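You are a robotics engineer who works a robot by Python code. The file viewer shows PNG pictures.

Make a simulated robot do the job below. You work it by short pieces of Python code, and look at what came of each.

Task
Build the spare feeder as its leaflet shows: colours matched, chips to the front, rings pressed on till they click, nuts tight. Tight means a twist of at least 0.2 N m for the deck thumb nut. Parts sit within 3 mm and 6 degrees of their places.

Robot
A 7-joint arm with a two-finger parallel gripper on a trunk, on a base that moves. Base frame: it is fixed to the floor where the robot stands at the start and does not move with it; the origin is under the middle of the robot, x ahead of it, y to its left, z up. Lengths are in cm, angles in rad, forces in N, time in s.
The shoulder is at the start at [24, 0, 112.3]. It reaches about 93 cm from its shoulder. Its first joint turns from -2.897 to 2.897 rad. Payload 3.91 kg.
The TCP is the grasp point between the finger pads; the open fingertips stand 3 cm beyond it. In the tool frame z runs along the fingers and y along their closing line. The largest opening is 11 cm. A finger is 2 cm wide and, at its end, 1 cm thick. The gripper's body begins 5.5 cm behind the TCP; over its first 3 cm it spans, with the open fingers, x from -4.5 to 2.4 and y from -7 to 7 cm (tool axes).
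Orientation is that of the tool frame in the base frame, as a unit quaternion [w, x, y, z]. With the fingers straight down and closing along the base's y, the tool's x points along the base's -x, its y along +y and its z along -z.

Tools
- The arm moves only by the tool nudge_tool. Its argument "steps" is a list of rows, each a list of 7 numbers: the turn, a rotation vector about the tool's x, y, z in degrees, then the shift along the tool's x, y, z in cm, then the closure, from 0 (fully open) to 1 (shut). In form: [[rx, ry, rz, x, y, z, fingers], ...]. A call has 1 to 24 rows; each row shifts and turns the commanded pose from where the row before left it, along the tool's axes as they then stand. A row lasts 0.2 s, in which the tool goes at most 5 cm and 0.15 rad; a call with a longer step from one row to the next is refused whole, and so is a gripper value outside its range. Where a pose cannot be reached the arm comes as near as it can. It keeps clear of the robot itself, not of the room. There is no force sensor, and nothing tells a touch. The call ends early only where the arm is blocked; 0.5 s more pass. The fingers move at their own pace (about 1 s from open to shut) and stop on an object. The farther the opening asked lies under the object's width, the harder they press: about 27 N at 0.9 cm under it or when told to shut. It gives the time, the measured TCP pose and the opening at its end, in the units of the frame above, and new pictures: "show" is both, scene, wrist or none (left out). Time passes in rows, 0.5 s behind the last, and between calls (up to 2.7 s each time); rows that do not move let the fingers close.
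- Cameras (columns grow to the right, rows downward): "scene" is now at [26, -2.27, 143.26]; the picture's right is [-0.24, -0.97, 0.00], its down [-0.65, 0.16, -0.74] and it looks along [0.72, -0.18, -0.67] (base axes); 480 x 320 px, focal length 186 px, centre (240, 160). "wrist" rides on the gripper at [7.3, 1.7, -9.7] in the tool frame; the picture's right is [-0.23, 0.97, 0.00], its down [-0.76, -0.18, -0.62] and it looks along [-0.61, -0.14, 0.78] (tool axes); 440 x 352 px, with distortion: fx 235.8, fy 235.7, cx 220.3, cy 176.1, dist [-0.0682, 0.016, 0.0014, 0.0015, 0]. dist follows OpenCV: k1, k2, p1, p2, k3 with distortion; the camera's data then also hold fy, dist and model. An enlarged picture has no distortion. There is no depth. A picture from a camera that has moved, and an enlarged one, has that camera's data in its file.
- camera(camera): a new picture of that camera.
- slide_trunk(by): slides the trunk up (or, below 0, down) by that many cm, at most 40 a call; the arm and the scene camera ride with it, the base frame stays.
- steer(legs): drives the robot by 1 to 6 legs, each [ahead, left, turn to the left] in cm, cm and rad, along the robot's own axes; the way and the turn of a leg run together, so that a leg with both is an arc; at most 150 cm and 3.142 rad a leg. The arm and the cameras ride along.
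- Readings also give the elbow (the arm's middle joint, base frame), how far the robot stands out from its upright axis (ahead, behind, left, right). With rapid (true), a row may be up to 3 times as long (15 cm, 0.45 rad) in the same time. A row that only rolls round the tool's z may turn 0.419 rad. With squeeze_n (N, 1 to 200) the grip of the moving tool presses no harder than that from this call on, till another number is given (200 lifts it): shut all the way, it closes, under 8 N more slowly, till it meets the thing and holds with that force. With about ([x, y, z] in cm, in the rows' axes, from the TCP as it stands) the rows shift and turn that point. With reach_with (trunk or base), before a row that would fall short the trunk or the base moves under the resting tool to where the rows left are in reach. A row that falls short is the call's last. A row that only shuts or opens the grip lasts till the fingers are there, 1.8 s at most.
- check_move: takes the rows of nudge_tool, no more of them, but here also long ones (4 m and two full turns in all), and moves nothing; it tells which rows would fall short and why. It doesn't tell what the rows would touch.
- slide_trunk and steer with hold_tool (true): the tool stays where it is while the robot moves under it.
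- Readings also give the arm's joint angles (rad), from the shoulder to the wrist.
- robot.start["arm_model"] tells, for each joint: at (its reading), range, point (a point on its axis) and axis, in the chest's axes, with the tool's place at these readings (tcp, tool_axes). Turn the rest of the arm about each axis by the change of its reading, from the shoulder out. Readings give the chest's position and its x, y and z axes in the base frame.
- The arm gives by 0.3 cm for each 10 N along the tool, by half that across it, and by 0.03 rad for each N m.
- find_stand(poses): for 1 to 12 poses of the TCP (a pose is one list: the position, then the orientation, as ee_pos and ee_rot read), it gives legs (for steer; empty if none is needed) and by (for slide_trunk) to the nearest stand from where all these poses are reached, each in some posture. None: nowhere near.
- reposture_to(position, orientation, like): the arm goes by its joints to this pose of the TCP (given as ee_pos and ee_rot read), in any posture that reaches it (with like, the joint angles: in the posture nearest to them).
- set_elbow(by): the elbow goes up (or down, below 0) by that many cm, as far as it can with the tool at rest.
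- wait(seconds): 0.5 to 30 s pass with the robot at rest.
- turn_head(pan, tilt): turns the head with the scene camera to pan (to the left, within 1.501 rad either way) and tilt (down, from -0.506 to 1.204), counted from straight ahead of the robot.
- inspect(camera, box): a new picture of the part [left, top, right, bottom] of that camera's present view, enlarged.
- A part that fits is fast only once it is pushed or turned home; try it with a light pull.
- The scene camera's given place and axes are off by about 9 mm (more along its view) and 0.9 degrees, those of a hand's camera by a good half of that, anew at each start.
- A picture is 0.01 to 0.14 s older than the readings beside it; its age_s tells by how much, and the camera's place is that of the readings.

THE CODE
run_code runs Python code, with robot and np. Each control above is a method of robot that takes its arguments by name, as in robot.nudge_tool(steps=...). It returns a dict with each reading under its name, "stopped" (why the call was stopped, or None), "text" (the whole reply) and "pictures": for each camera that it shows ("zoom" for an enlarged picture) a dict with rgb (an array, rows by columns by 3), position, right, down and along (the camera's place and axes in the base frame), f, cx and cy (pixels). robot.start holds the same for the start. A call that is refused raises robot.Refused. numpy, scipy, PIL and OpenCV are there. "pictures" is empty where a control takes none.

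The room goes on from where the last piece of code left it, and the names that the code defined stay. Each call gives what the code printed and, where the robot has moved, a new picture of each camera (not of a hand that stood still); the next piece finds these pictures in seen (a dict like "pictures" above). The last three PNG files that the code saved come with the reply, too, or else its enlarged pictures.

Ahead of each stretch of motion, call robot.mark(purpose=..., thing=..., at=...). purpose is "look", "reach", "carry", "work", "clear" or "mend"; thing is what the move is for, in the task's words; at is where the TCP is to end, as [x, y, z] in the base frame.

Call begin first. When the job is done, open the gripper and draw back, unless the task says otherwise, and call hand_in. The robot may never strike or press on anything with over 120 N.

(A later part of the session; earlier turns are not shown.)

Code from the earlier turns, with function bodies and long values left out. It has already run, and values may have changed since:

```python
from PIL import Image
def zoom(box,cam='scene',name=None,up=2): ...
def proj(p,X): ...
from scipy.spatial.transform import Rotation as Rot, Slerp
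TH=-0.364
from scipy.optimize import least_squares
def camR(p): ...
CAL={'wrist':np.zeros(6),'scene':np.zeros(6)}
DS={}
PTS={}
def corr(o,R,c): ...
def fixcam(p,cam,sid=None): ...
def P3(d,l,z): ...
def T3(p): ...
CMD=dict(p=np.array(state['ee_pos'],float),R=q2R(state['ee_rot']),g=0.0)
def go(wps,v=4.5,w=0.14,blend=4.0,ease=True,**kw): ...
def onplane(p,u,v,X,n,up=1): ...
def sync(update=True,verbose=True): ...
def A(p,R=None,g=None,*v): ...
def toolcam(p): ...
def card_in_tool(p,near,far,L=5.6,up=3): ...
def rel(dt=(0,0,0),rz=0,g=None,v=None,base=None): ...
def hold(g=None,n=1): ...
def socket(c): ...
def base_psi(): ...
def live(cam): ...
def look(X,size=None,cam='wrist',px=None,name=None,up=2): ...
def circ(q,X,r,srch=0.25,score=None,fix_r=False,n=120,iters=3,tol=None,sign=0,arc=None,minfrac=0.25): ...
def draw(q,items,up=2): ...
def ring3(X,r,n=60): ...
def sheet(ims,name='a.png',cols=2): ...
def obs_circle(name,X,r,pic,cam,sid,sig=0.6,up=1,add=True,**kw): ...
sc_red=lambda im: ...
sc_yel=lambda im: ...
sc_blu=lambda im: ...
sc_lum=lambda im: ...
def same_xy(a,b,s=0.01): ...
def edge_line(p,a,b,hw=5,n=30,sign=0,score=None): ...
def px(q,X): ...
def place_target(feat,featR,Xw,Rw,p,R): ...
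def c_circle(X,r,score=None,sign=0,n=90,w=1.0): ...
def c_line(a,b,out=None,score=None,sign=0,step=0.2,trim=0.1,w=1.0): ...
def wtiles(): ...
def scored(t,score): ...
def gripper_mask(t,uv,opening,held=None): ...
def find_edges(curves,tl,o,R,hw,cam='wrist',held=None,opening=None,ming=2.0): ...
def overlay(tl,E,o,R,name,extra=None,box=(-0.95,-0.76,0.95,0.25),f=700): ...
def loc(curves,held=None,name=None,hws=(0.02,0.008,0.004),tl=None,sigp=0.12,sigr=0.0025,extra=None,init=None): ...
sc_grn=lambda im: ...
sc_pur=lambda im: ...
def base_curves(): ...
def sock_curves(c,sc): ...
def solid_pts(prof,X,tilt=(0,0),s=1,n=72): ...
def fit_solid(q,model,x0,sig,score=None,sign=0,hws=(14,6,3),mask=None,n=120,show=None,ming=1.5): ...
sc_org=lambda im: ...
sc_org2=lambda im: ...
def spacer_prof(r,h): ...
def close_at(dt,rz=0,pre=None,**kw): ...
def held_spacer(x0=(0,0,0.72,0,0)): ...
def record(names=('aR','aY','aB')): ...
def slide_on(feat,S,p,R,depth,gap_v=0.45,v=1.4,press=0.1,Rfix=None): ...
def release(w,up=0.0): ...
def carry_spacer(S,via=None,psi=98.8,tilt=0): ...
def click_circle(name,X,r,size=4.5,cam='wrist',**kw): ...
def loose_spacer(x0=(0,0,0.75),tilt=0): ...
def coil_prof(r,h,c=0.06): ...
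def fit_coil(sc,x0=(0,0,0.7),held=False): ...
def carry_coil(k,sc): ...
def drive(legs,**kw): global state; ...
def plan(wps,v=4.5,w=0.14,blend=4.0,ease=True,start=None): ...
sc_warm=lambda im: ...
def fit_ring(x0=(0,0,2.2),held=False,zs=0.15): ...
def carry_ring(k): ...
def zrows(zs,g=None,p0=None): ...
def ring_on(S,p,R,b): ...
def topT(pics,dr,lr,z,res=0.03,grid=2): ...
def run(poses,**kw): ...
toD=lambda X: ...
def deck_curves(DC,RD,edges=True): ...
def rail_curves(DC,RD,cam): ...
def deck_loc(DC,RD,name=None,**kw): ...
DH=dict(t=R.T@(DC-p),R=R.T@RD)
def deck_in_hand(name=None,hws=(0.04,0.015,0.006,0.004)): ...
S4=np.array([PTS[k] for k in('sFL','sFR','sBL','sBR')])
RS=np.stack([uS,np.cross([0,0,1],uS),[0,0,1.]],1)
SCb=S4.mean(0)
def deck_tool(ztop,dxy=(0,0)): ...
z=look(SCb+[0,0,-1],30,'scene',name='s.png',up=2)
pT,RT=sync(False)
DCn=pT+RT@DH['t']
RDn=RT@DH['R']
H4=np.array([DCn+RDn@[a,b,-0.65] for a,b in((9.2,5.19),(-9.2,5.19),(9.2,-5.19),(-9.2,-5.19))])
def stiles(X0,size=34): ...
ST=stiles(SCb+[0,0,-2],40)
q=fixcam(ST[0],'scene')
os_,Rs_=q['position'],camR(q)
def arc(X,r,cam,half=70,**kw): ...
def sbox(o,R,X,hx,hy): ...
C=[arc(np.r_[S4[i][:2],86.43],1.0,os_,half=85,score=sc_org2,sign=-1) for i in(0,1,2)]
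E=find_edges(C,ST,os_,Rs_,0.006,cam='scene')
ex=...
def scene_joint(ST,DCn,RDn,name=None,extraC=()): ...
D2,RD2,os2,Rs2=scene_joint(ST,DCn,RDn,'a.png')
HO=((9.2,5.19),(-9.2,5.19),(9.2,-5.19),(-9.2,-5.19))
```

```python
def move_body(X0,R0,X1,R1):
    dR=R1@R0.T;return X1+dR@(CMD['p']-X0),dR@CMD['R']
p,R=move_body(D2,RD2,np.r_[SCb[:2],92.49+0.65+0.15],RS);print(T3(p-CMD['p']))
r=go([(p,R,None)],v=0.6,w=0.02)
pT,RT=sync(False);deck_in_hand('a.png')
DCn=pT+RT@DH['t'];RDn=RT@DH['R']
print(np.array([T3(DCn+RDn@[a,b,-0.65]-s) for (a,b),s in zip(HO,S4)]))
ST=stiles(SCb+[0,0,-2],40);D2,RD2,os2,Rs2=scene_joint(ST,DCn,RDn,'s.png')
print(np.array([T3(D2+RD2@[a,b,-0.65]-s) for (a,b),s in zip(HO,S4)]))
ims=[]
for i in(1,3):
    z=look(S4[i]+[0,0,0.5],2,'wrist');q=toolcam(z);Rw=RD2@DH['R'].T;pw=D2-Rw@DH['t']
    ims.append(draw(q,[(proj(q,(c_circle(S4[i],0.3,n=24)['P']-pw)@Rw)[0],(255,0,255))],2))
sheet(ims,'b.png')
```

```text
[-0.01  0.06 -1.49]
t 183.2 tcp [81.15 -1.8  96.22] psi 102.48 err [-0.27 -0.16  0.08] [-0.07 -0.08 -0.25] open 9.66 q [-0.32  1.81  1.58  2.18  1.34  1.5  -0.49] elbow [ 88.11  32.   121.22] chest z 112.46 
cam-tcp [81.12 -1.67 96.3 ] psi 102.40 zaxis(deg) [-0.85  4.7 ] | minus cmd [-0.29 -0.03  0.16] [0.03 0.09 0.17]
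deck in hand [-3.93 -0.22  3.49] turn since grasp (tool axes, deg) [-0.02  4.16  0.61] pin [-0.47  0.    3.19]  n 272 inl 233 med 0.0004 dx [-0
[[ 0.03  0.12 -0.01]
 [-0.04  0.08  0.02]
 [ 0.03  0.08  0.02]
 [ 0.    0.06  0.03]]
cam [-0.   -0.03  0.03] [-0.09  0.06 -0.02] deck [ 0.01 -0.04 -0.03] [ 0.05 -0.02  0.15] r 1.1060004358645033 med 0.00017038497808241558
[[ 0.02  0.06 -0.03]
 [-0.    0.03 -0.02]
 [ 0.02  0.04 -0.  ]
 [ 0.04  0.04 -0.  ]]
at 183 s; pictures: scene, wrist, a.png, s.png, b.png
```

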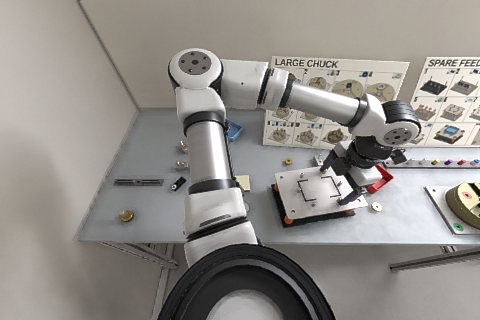

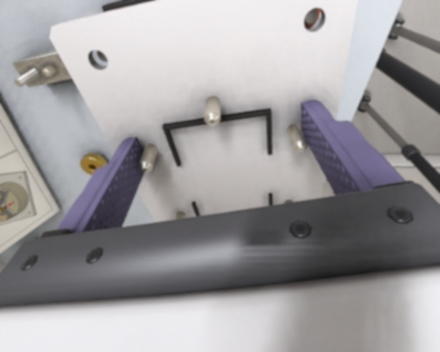

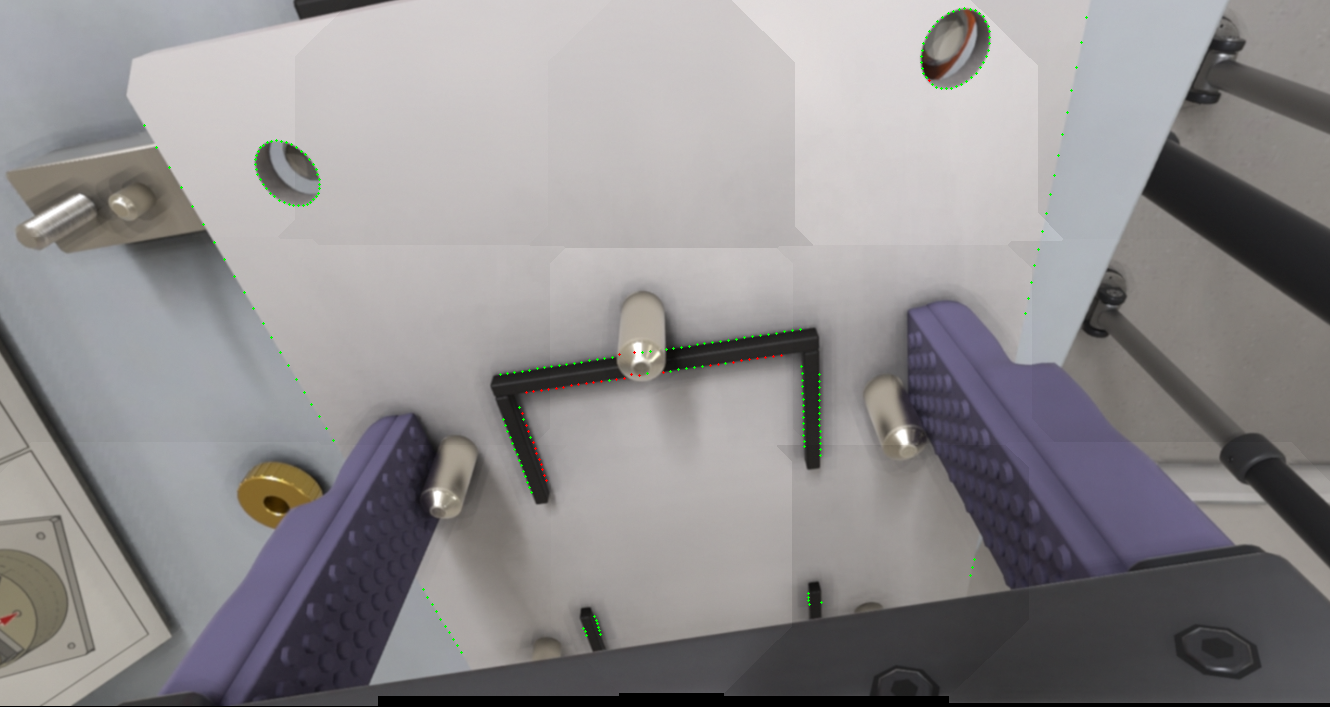

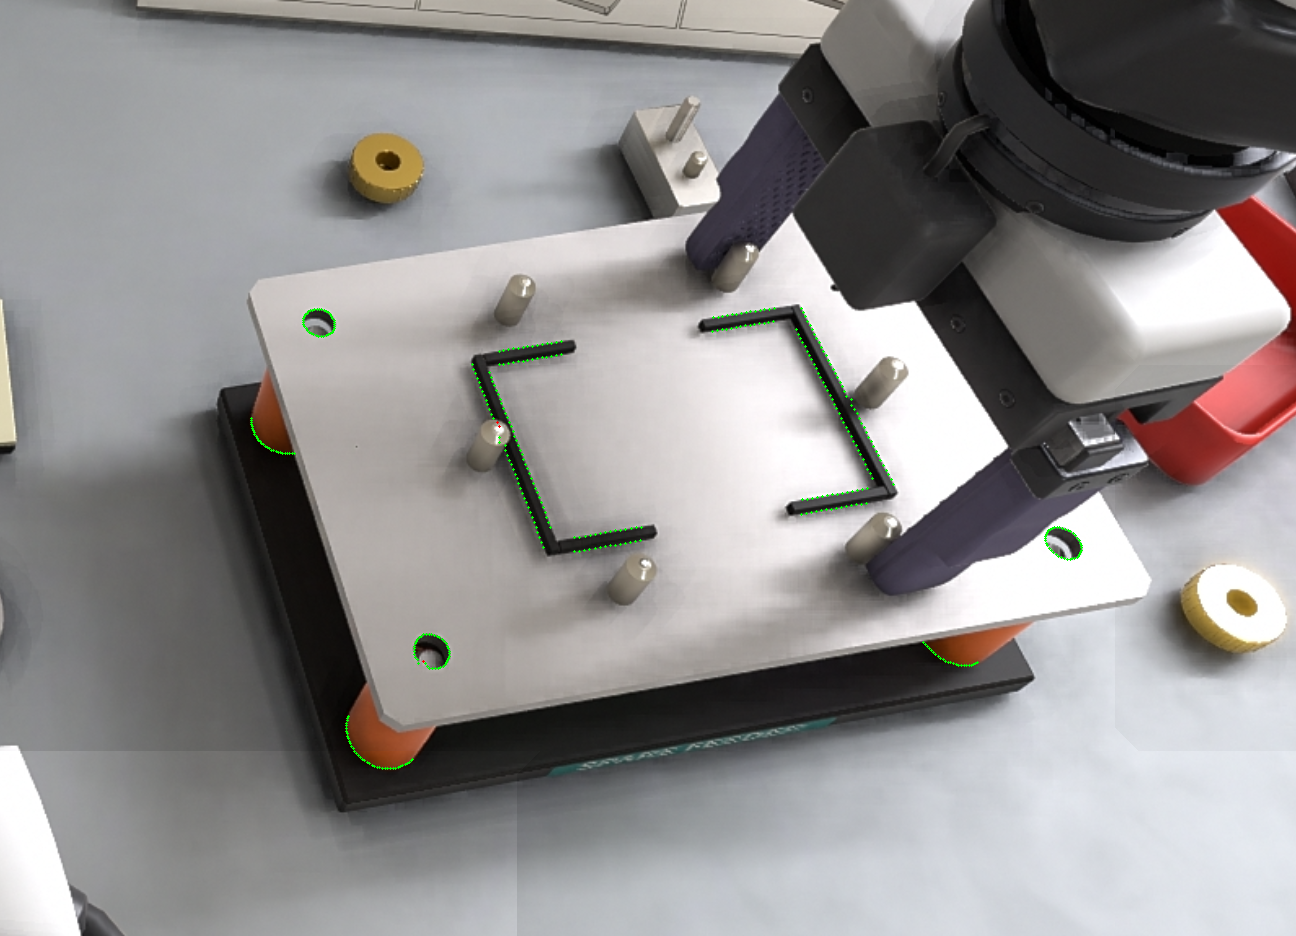

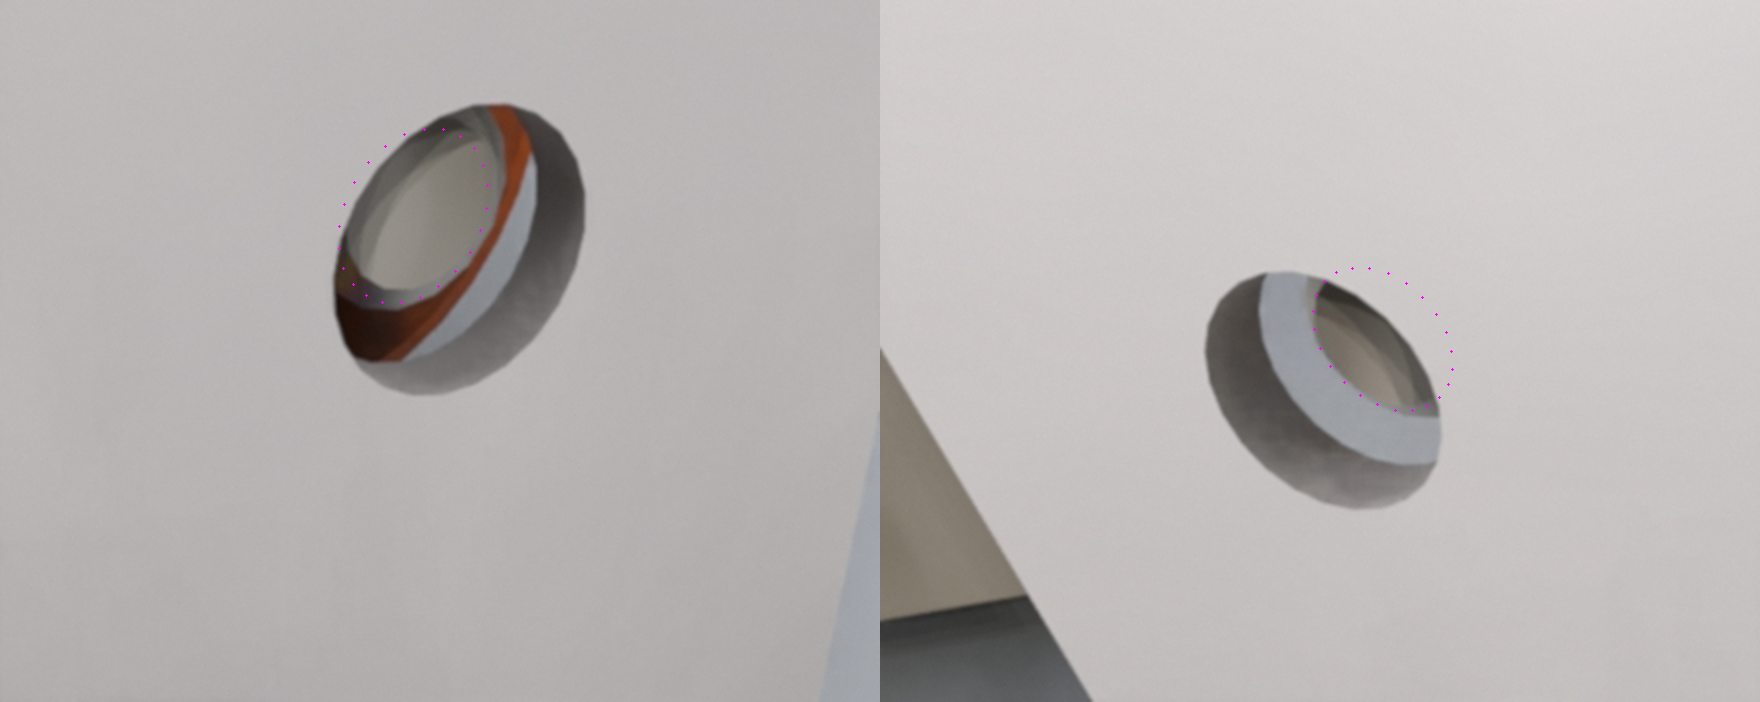

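```python
p=CMD['p']+P3(-0.02,-0.02,-1.72)
r=go([(p,None,None)],v=0.45)
pT,RT=sync(False);deck_in_hand('a.png')
DCn=pT+RT@DH['t'];RDn=RT@DH['R']
print(np.array([T3(DCn+RDn@[a,b,-0.65]-s) for (a,b),s in zip(HO,S4)]))
z=look(SCb+[0,0,-1],26,'scene',name='s.png',up=2)
```

```text
t 184.4 tcp [81.26 -1.71 94.66] psi 102.49 err [-0.13 -0.05  0.24] [-0.1  -0.56 -0.25] open 9.66 q [-0.3   1.8   1.61  2.18  1.37  1.49 -0.5 ] elbow [ 88.07  31.54 120.53] chest z 112.47 
cam-tcp [81.32 -1.67 94.74] psi 102.57 zaxis(deg) [-0.97  5.25] | minus cmd [-0.08 -0.01  0.32] [0.58 0.2  0.34]
deck in hand [-3.96 -0.23  3.4 ] turn since grasp (tool axes, deg) [0.02 2.61 0.69] pin [-0.49 -0.    3.2 ]  n 240 inl 183 med 0.0006 dx [0.
[[ 0.19  0.18 -1.09]
 [ 0.15  0.16 -1.74]
 [ 0.19  0.15 -1.08]
 [ 0.19  0.15 -1.74]]
at 184 s; pictures: scene, wrist, a.png, s.png
```

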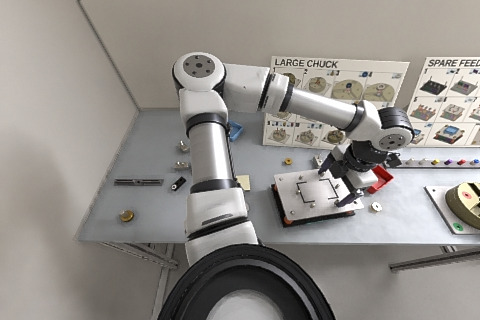

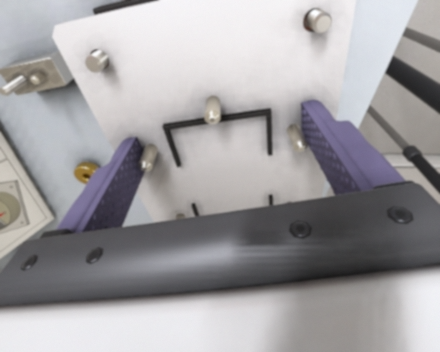

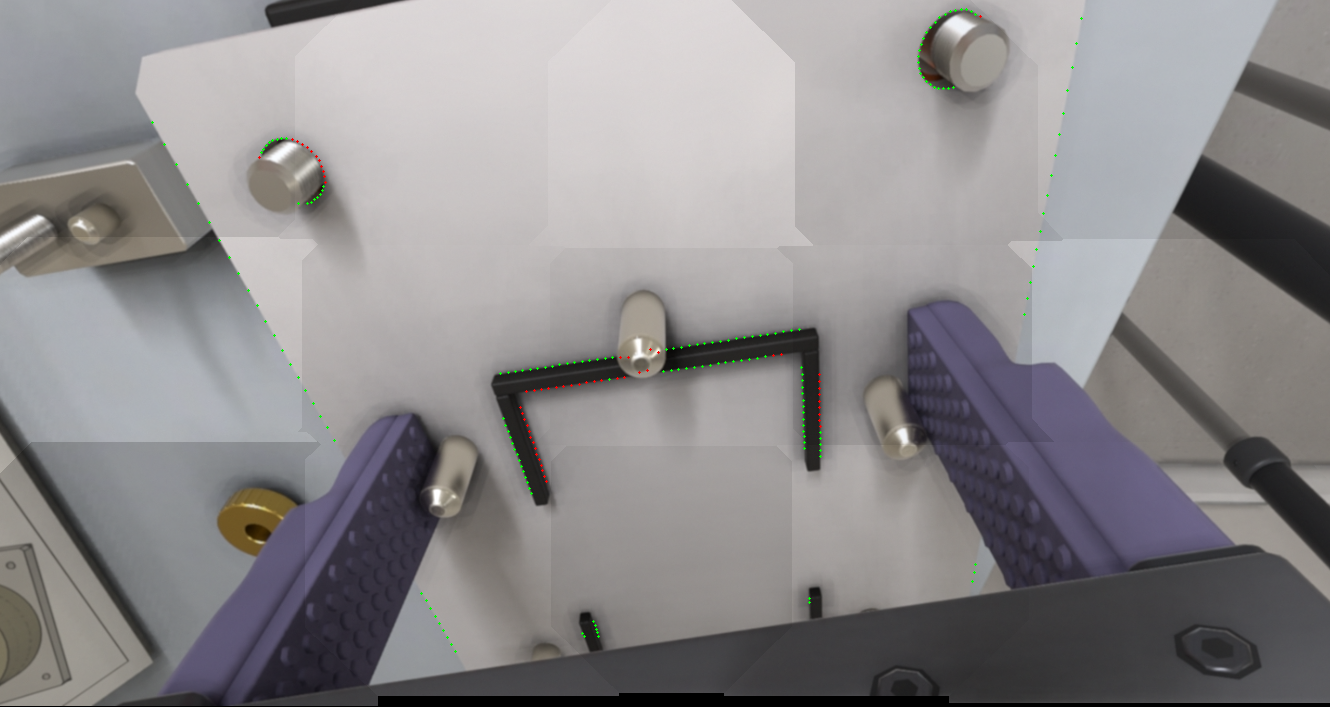

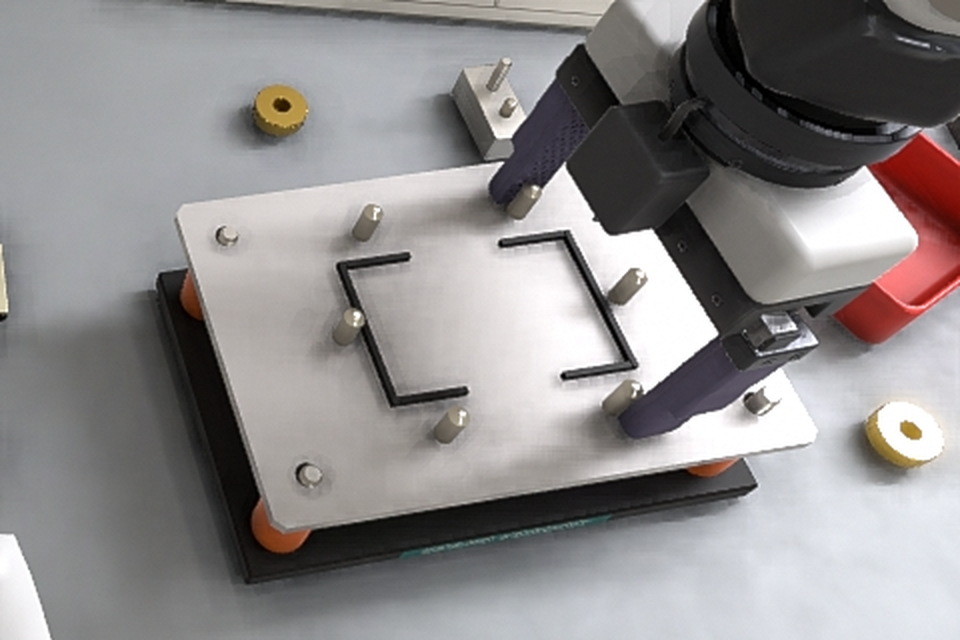

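```python
ST=stiles(SCb+[0,0,-2],40);D2,RD2,os2,Rs2=scene_joint(ST,DCn,RDn,'s.png')
print(np.array([T3(D2+RD2@[a,b,0]-s) for (a,b),s in zip(HO,S4)]))
ims=[look(S4[i]+[0,0,-1],4,'scene')['rgb'] for i in(2,0,1)]
ims+=[look(S4[i]+[0,0,-0.5],2,'wrist')['rgb'] for i in(1,3)]
sheet([np.array(Image.fromarray(i).resize((660,int(660*i.shape[0]/i.shape[1])),Image.LANCZOS)) for i in ims],'b.png',3)
```

```text
cam [-0.03 -0.02  0.05] [-0.07  0.09 -0.03] deck [-0.11 -0.12 -0.01] [0.11 0.   0.08] r 1.100530419141633 med 0.00015946134293056197
[[ 0.07  0.03 -0.43]
 [ 0.06  0.01 -1.12]
 [ 0.07  0.02 -0.42]
 [ 0.09  0.02 -1.12]]
at 184 s; pictures: s.png, b.png
```

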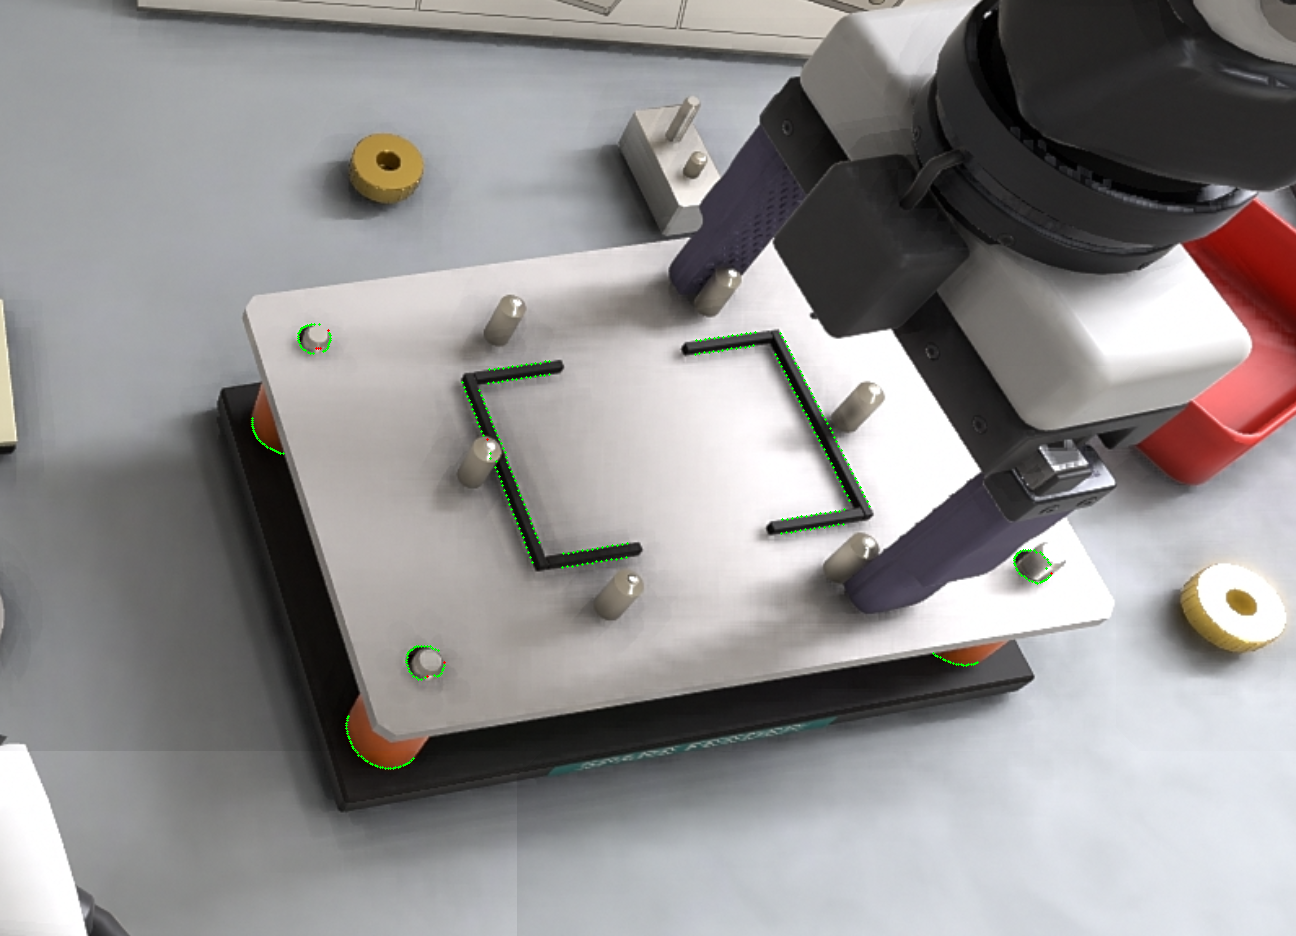

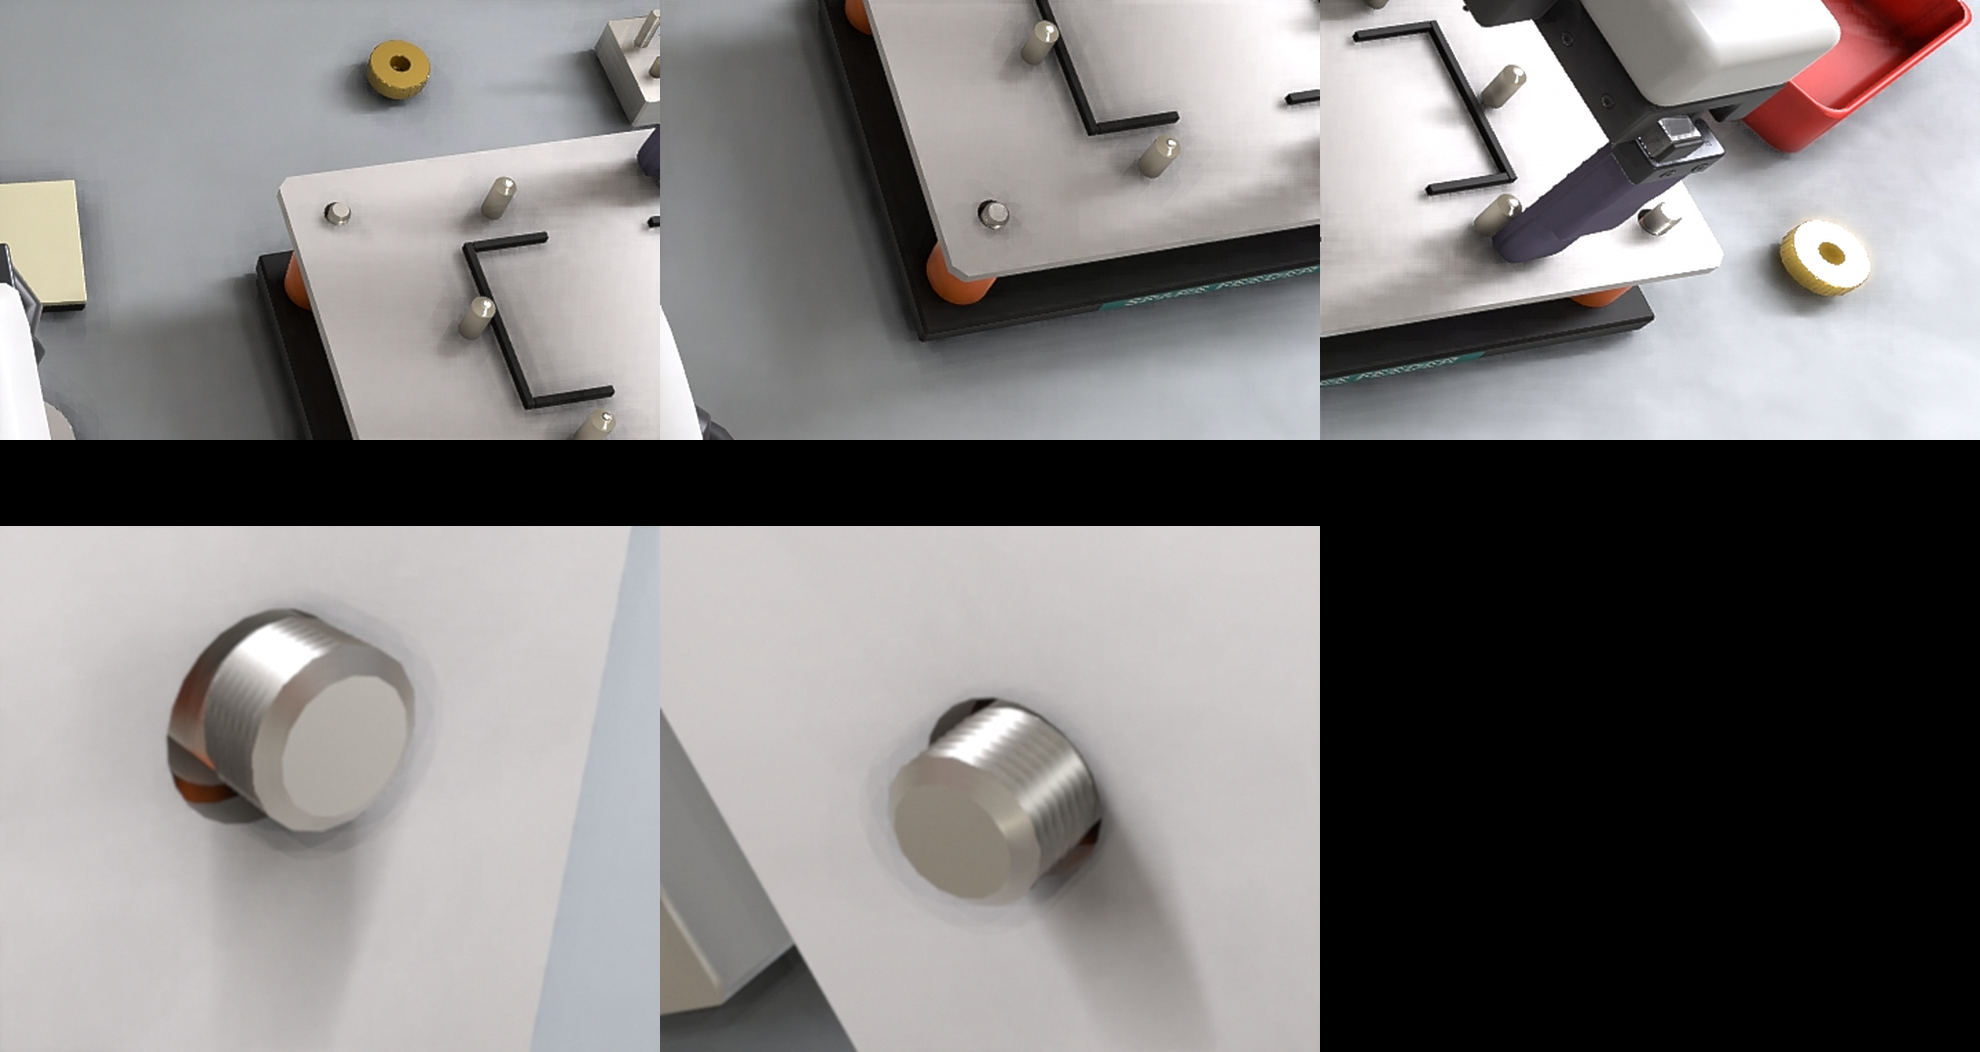

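```python
Xn=D2+RD2@[-9.2,0,0]
dR=Rot.from_rotvec(RD2[:,1]*np.radians(1.5)).as_matrix()
print('far end moves',T3(dR@(RD2[:,0]*18.4)-RD2[:,0]*18.4))
p=Xn+dR@(CMD['p']-Xn)+P3(-0.15,-0.08,0.03);R=dR@CMD['R'];print(T3(p-CMD['p']))
r=run([((CMD['p']+p)/2+P3(-0.05,-0.02,0.05),Rot.from_rotvec(RD2[:,1]*np.radians(0.6)).as_matrix()@CMD['R'],1.0),(p,R,1.0)])
pT,RT=sync(False);deck_in_hand('a.png')
DCn=pT+RT@DH['t'];RDn=RT@DH['R']
ST=stiles(SCb+[0,0,-2],40);D2,RD2,os2,Rs2=scene_joint(ST,DCn,RDn,'s.png')
print(np.array([T3(D2+RD2@[a,b,0]-s) for (a,b),s in zip(HO,S4)]))
```

```text
far end moves [-0.    0.01 -0.48]
[-0.16 -0.   -0.1 ]
t 185.1 tcp [81.23 -1.73 94.74] psi 102.42 err [-0.01 -0.06  0.42] [-0.15 -0.67 -0.18] open 9.66 q [-0.32  1.79  1.61  2.19  1.38  1.47 -0.5 ] elbow [ 87.87  32.24 120.24] chest z 112.48 
cam-tcp [81.16 -1.76 94.66] psi 102.49 zaxis(deg) [-0.94  3.83] | minus cmd [-0.07 -0.1   0.34] [0.64 0.41 0.26]
deck in hand [-3.98 -0.24  3.31] turn since grasp (tool axes, deg) [0.07 1.27 0.77] pin [-0.51 -0.01  3.19]  n 236 inl 195 med 0.0005 dx [0.
cam [-0.02 -0.02  0.11] [-0.1   0.09 -0.05] deck [ 0.02 -0.    0.01] [ 0.15 -0.08 -0.02] r 1.099339799438978 med 0.00015433055584565812
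[[ 0.1   0.02 -0.5 ]
 [ 0.   -0.02 -1.18]
 [ 0.11 -0.05 -0.52]
 [ 0.05 -0.05 -1.21]]
at 185 s; pictures: scene, wrist, a.png, s.png
```

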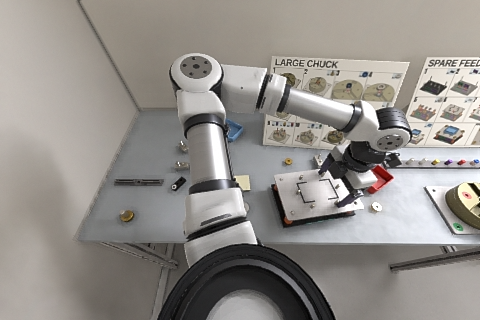

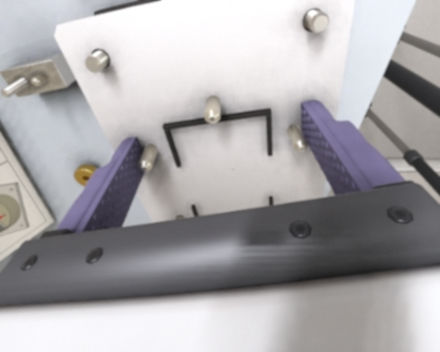

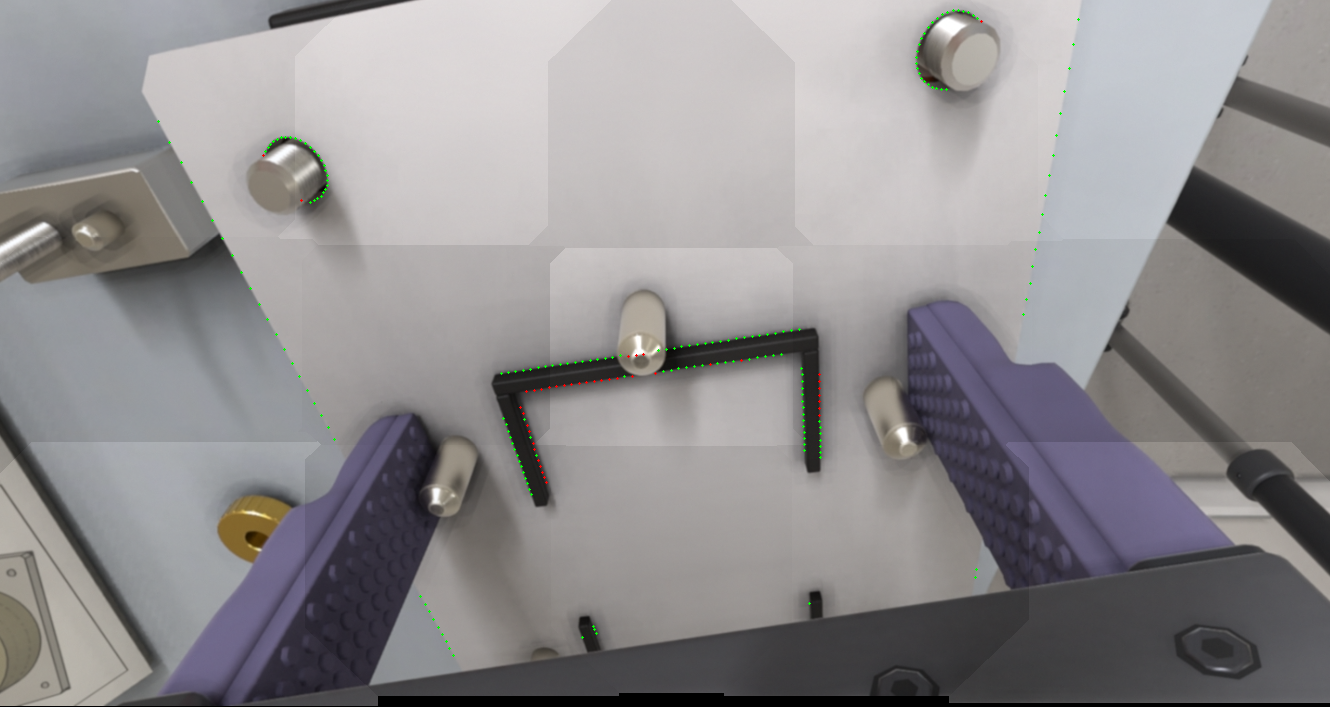

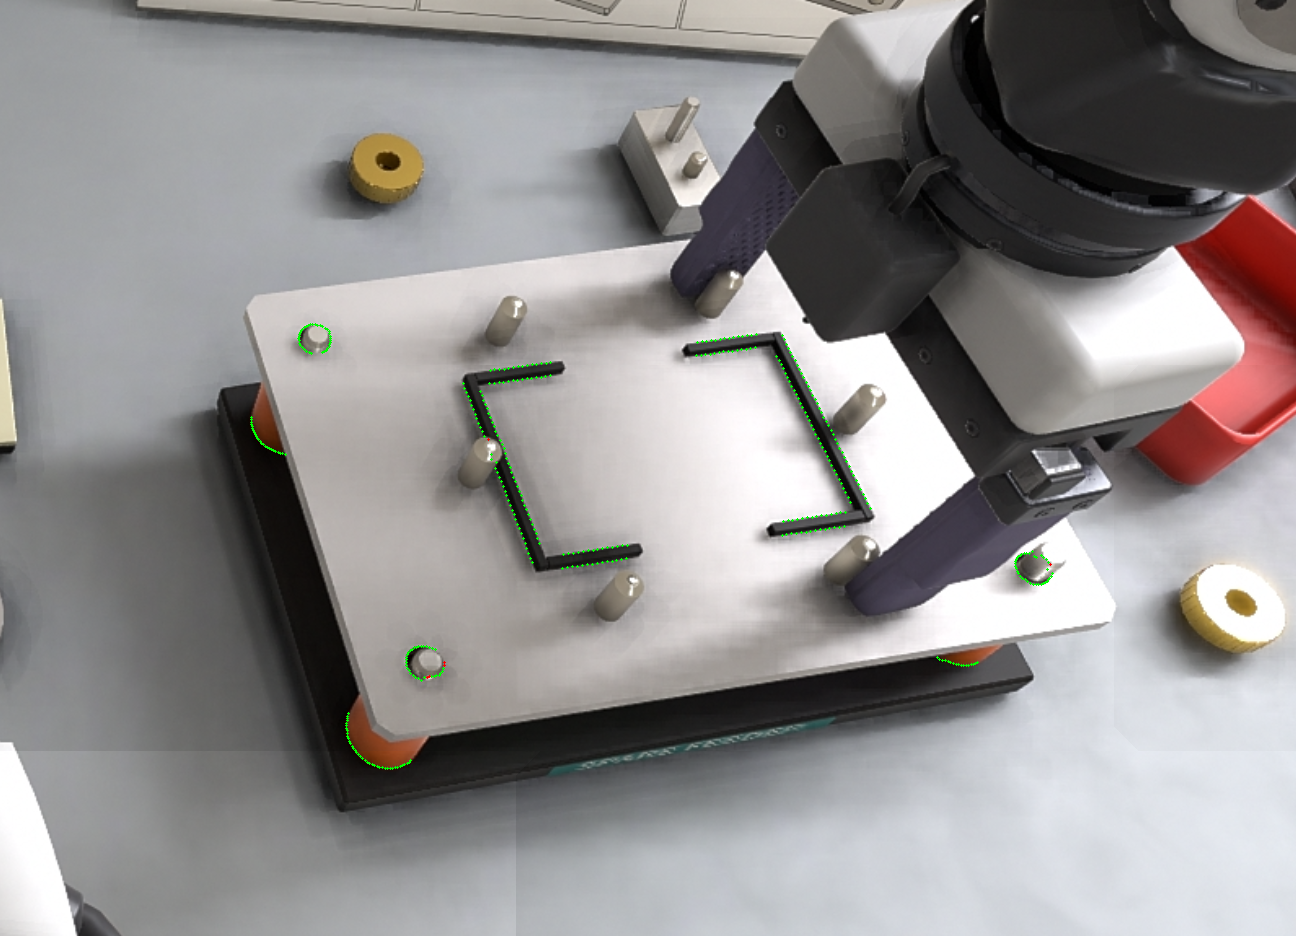

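```python
print([T3(PTS[k]) for k in('tR','tY','tB')])
Xn=D2+RD2@[-9.2,0,0]
dR=Rot.from_rotvec([0,0,np.radians(0.4)]).as_matrix()
p=Xn+dR@(CMD['p']-Xn);R=dR@CMD['R'];print(T3(p-CMD['p']))
r=run([(p,R,1.0)])
def deck_chk():
    global D2,RD2,os2,Rs2,ST,pT,RT
    pT,RT=sync(False);deck_in_hand('a.png')
    DCn=pT+RT@DH['t'];RDn=RT@DH['R']
    ST=stiles(SCb+[0,0,-2],40);D2,RD2,os2,Rs2=scene_joint(ST,DCn,RDn,'s.png')
    print(np.array([T3(D2+RD2@[a,b,0]-s) for (a,b),s in zip(HO,S4)]))
deck_chk()
```

```text
[array([81.69,  7.45, 90.09]), array([82.44,  2.71, 90.1 ]), array([83.16, -2.02, 90.1 ])]
[-0.04 -0.    0.  ]
t 185.4 tcp [81.22 -1.73 94.74] psi 102.42 err [ 0.02 -0.06  0.42] [-0.19 -0.42  0.22] open 9.65 q [-0.32  1.79  1.61  2.19  1.38  1.47 -0.5 ] elbow [ 87.87  32.24 120.24] chest z 112.47 
cam-tcp [81.16 -1.77 94.66] psi 102.49 zaxis(deg) [-0.89  3.72] | minus cmd [-0.04 -0.1   0.34] [ 0.53  0.36 -0.14]
deck in hand [-3.98 -0.24  3.29] turn since grasp (tool axes, deg) [0.09 0.92 0.8 ] pin [-0.51 -0.01  3.19]  n 236 inl 191 med 0.0005 dx [0.
cam [ 0.01 -0.03  0.11] [-0.1   0.06 -0.03] deck [0.02 0.   0.01] [ 0.05 -0.08  0.03] r 1.09619206264831 med 0.00013856310617754066
[[ 0.09  0.02 -0.47]
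 [-0.   -0.02 -1.19]
 [ 0.1  -0.04 -0.48]
 [ 0.04 -0.05 -1.21]]
at 185 s; pictures: scene, wrist, a.png, s.png
```

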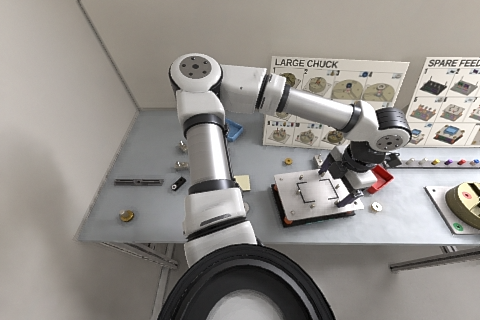

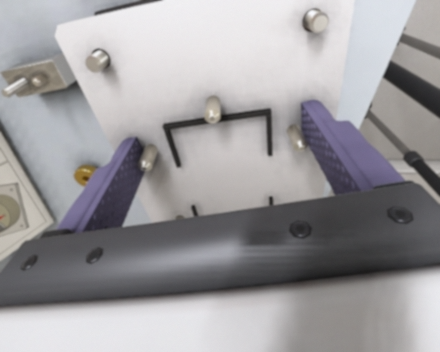

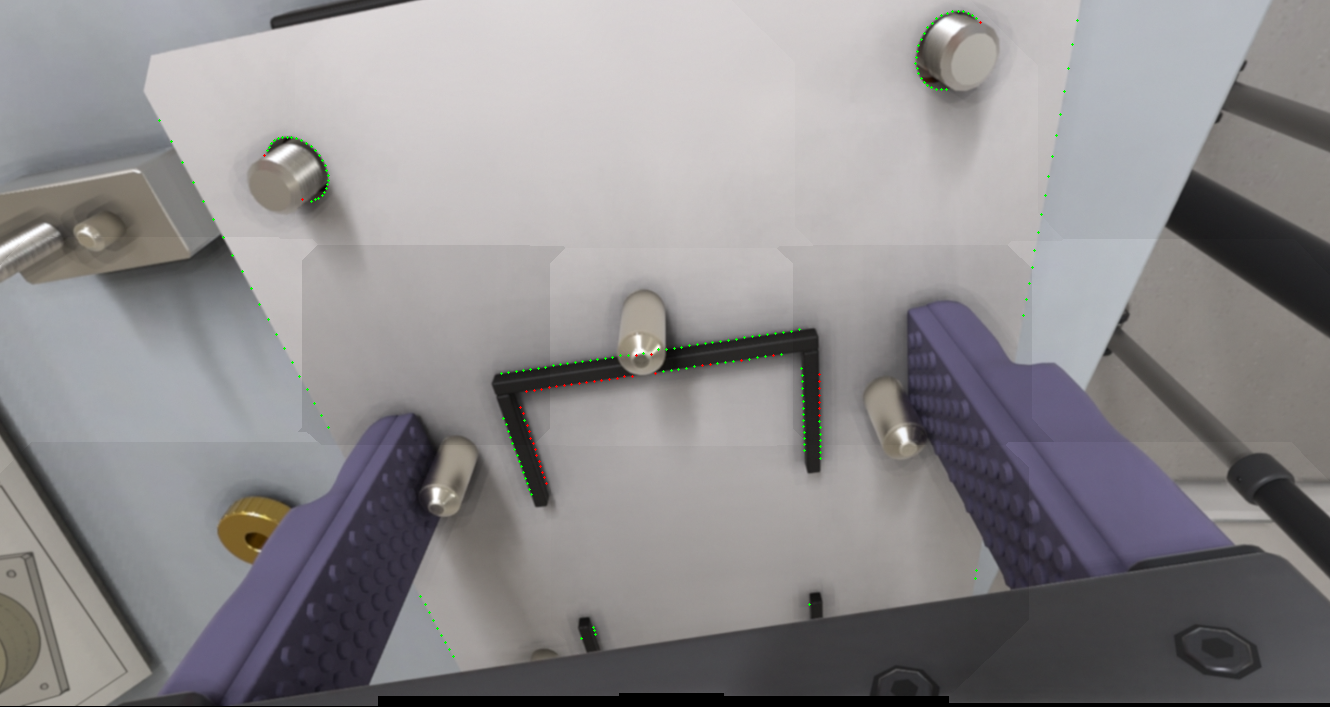

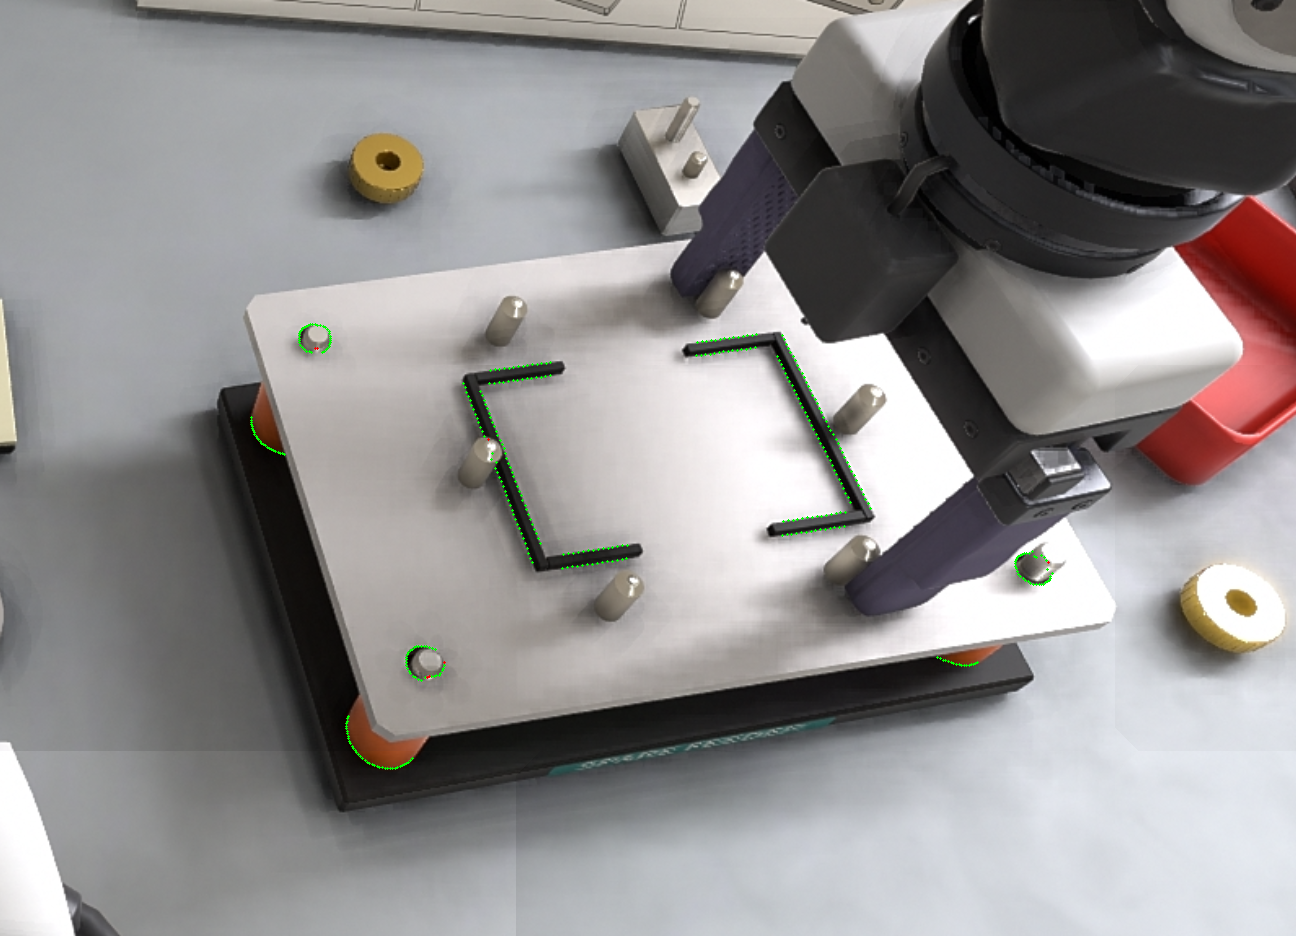

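```python
dR=Rot.from_rotvec([0,0,np.radians(0.8)]).as_matrix()
p=Xn+dR@(CMD['p']-Xn);R=dR@CMD['R'];print(T3(p-CMD['p']))
r=run([(p,R,1.0),(p,R,1.0)])
deck_chk()
```

```text
[-0.07 -0.01  0.  ]
t 185.9 tcp [81.12 -1.8  94.5 ] psi 103.15 err [-0.01 -0.12  0.18] [-0.08 -0.5   0.29] open 9.65 q [-0.32  1.79  1.61  2.2   1.38  1.47 -0.52] elbow [ 88.46  32.18 120.03] chest z 112.44 
cam-tcp [81.13 -1.71 94.51] psi 103.18 zaxis(deg) [-0.74  3.72] | minus cmd [ 0.   -0.03  0.19] [ 0.53  0.18 -0.25]
deck in hand [-3.95 -0.26  3.41] turn since grasp (tool axes, deg) [-0.04  2.75  1.13] pin [-0.48 -0.01  3.2 ]  n 240 inl 188 med 0.0005 dx [-0
cam [ 0.01 -0.02  0.07] [-0.05  0.06  0.01] deck [-0.1  -0.04 -0.  ] [ 0.01 -0.03 -0.  ] r 1.0924333994200566 med 0.00016375583948730993
[[-0.12 -0.02 -1.06]
 [-0.1  -0.06 -1.18]
 [-0.12 -0.03 -1.06]
 [-0.07 -0.03 -1.18]]
at 186 s; pictures: scene, wrist, a.png, s.png
```

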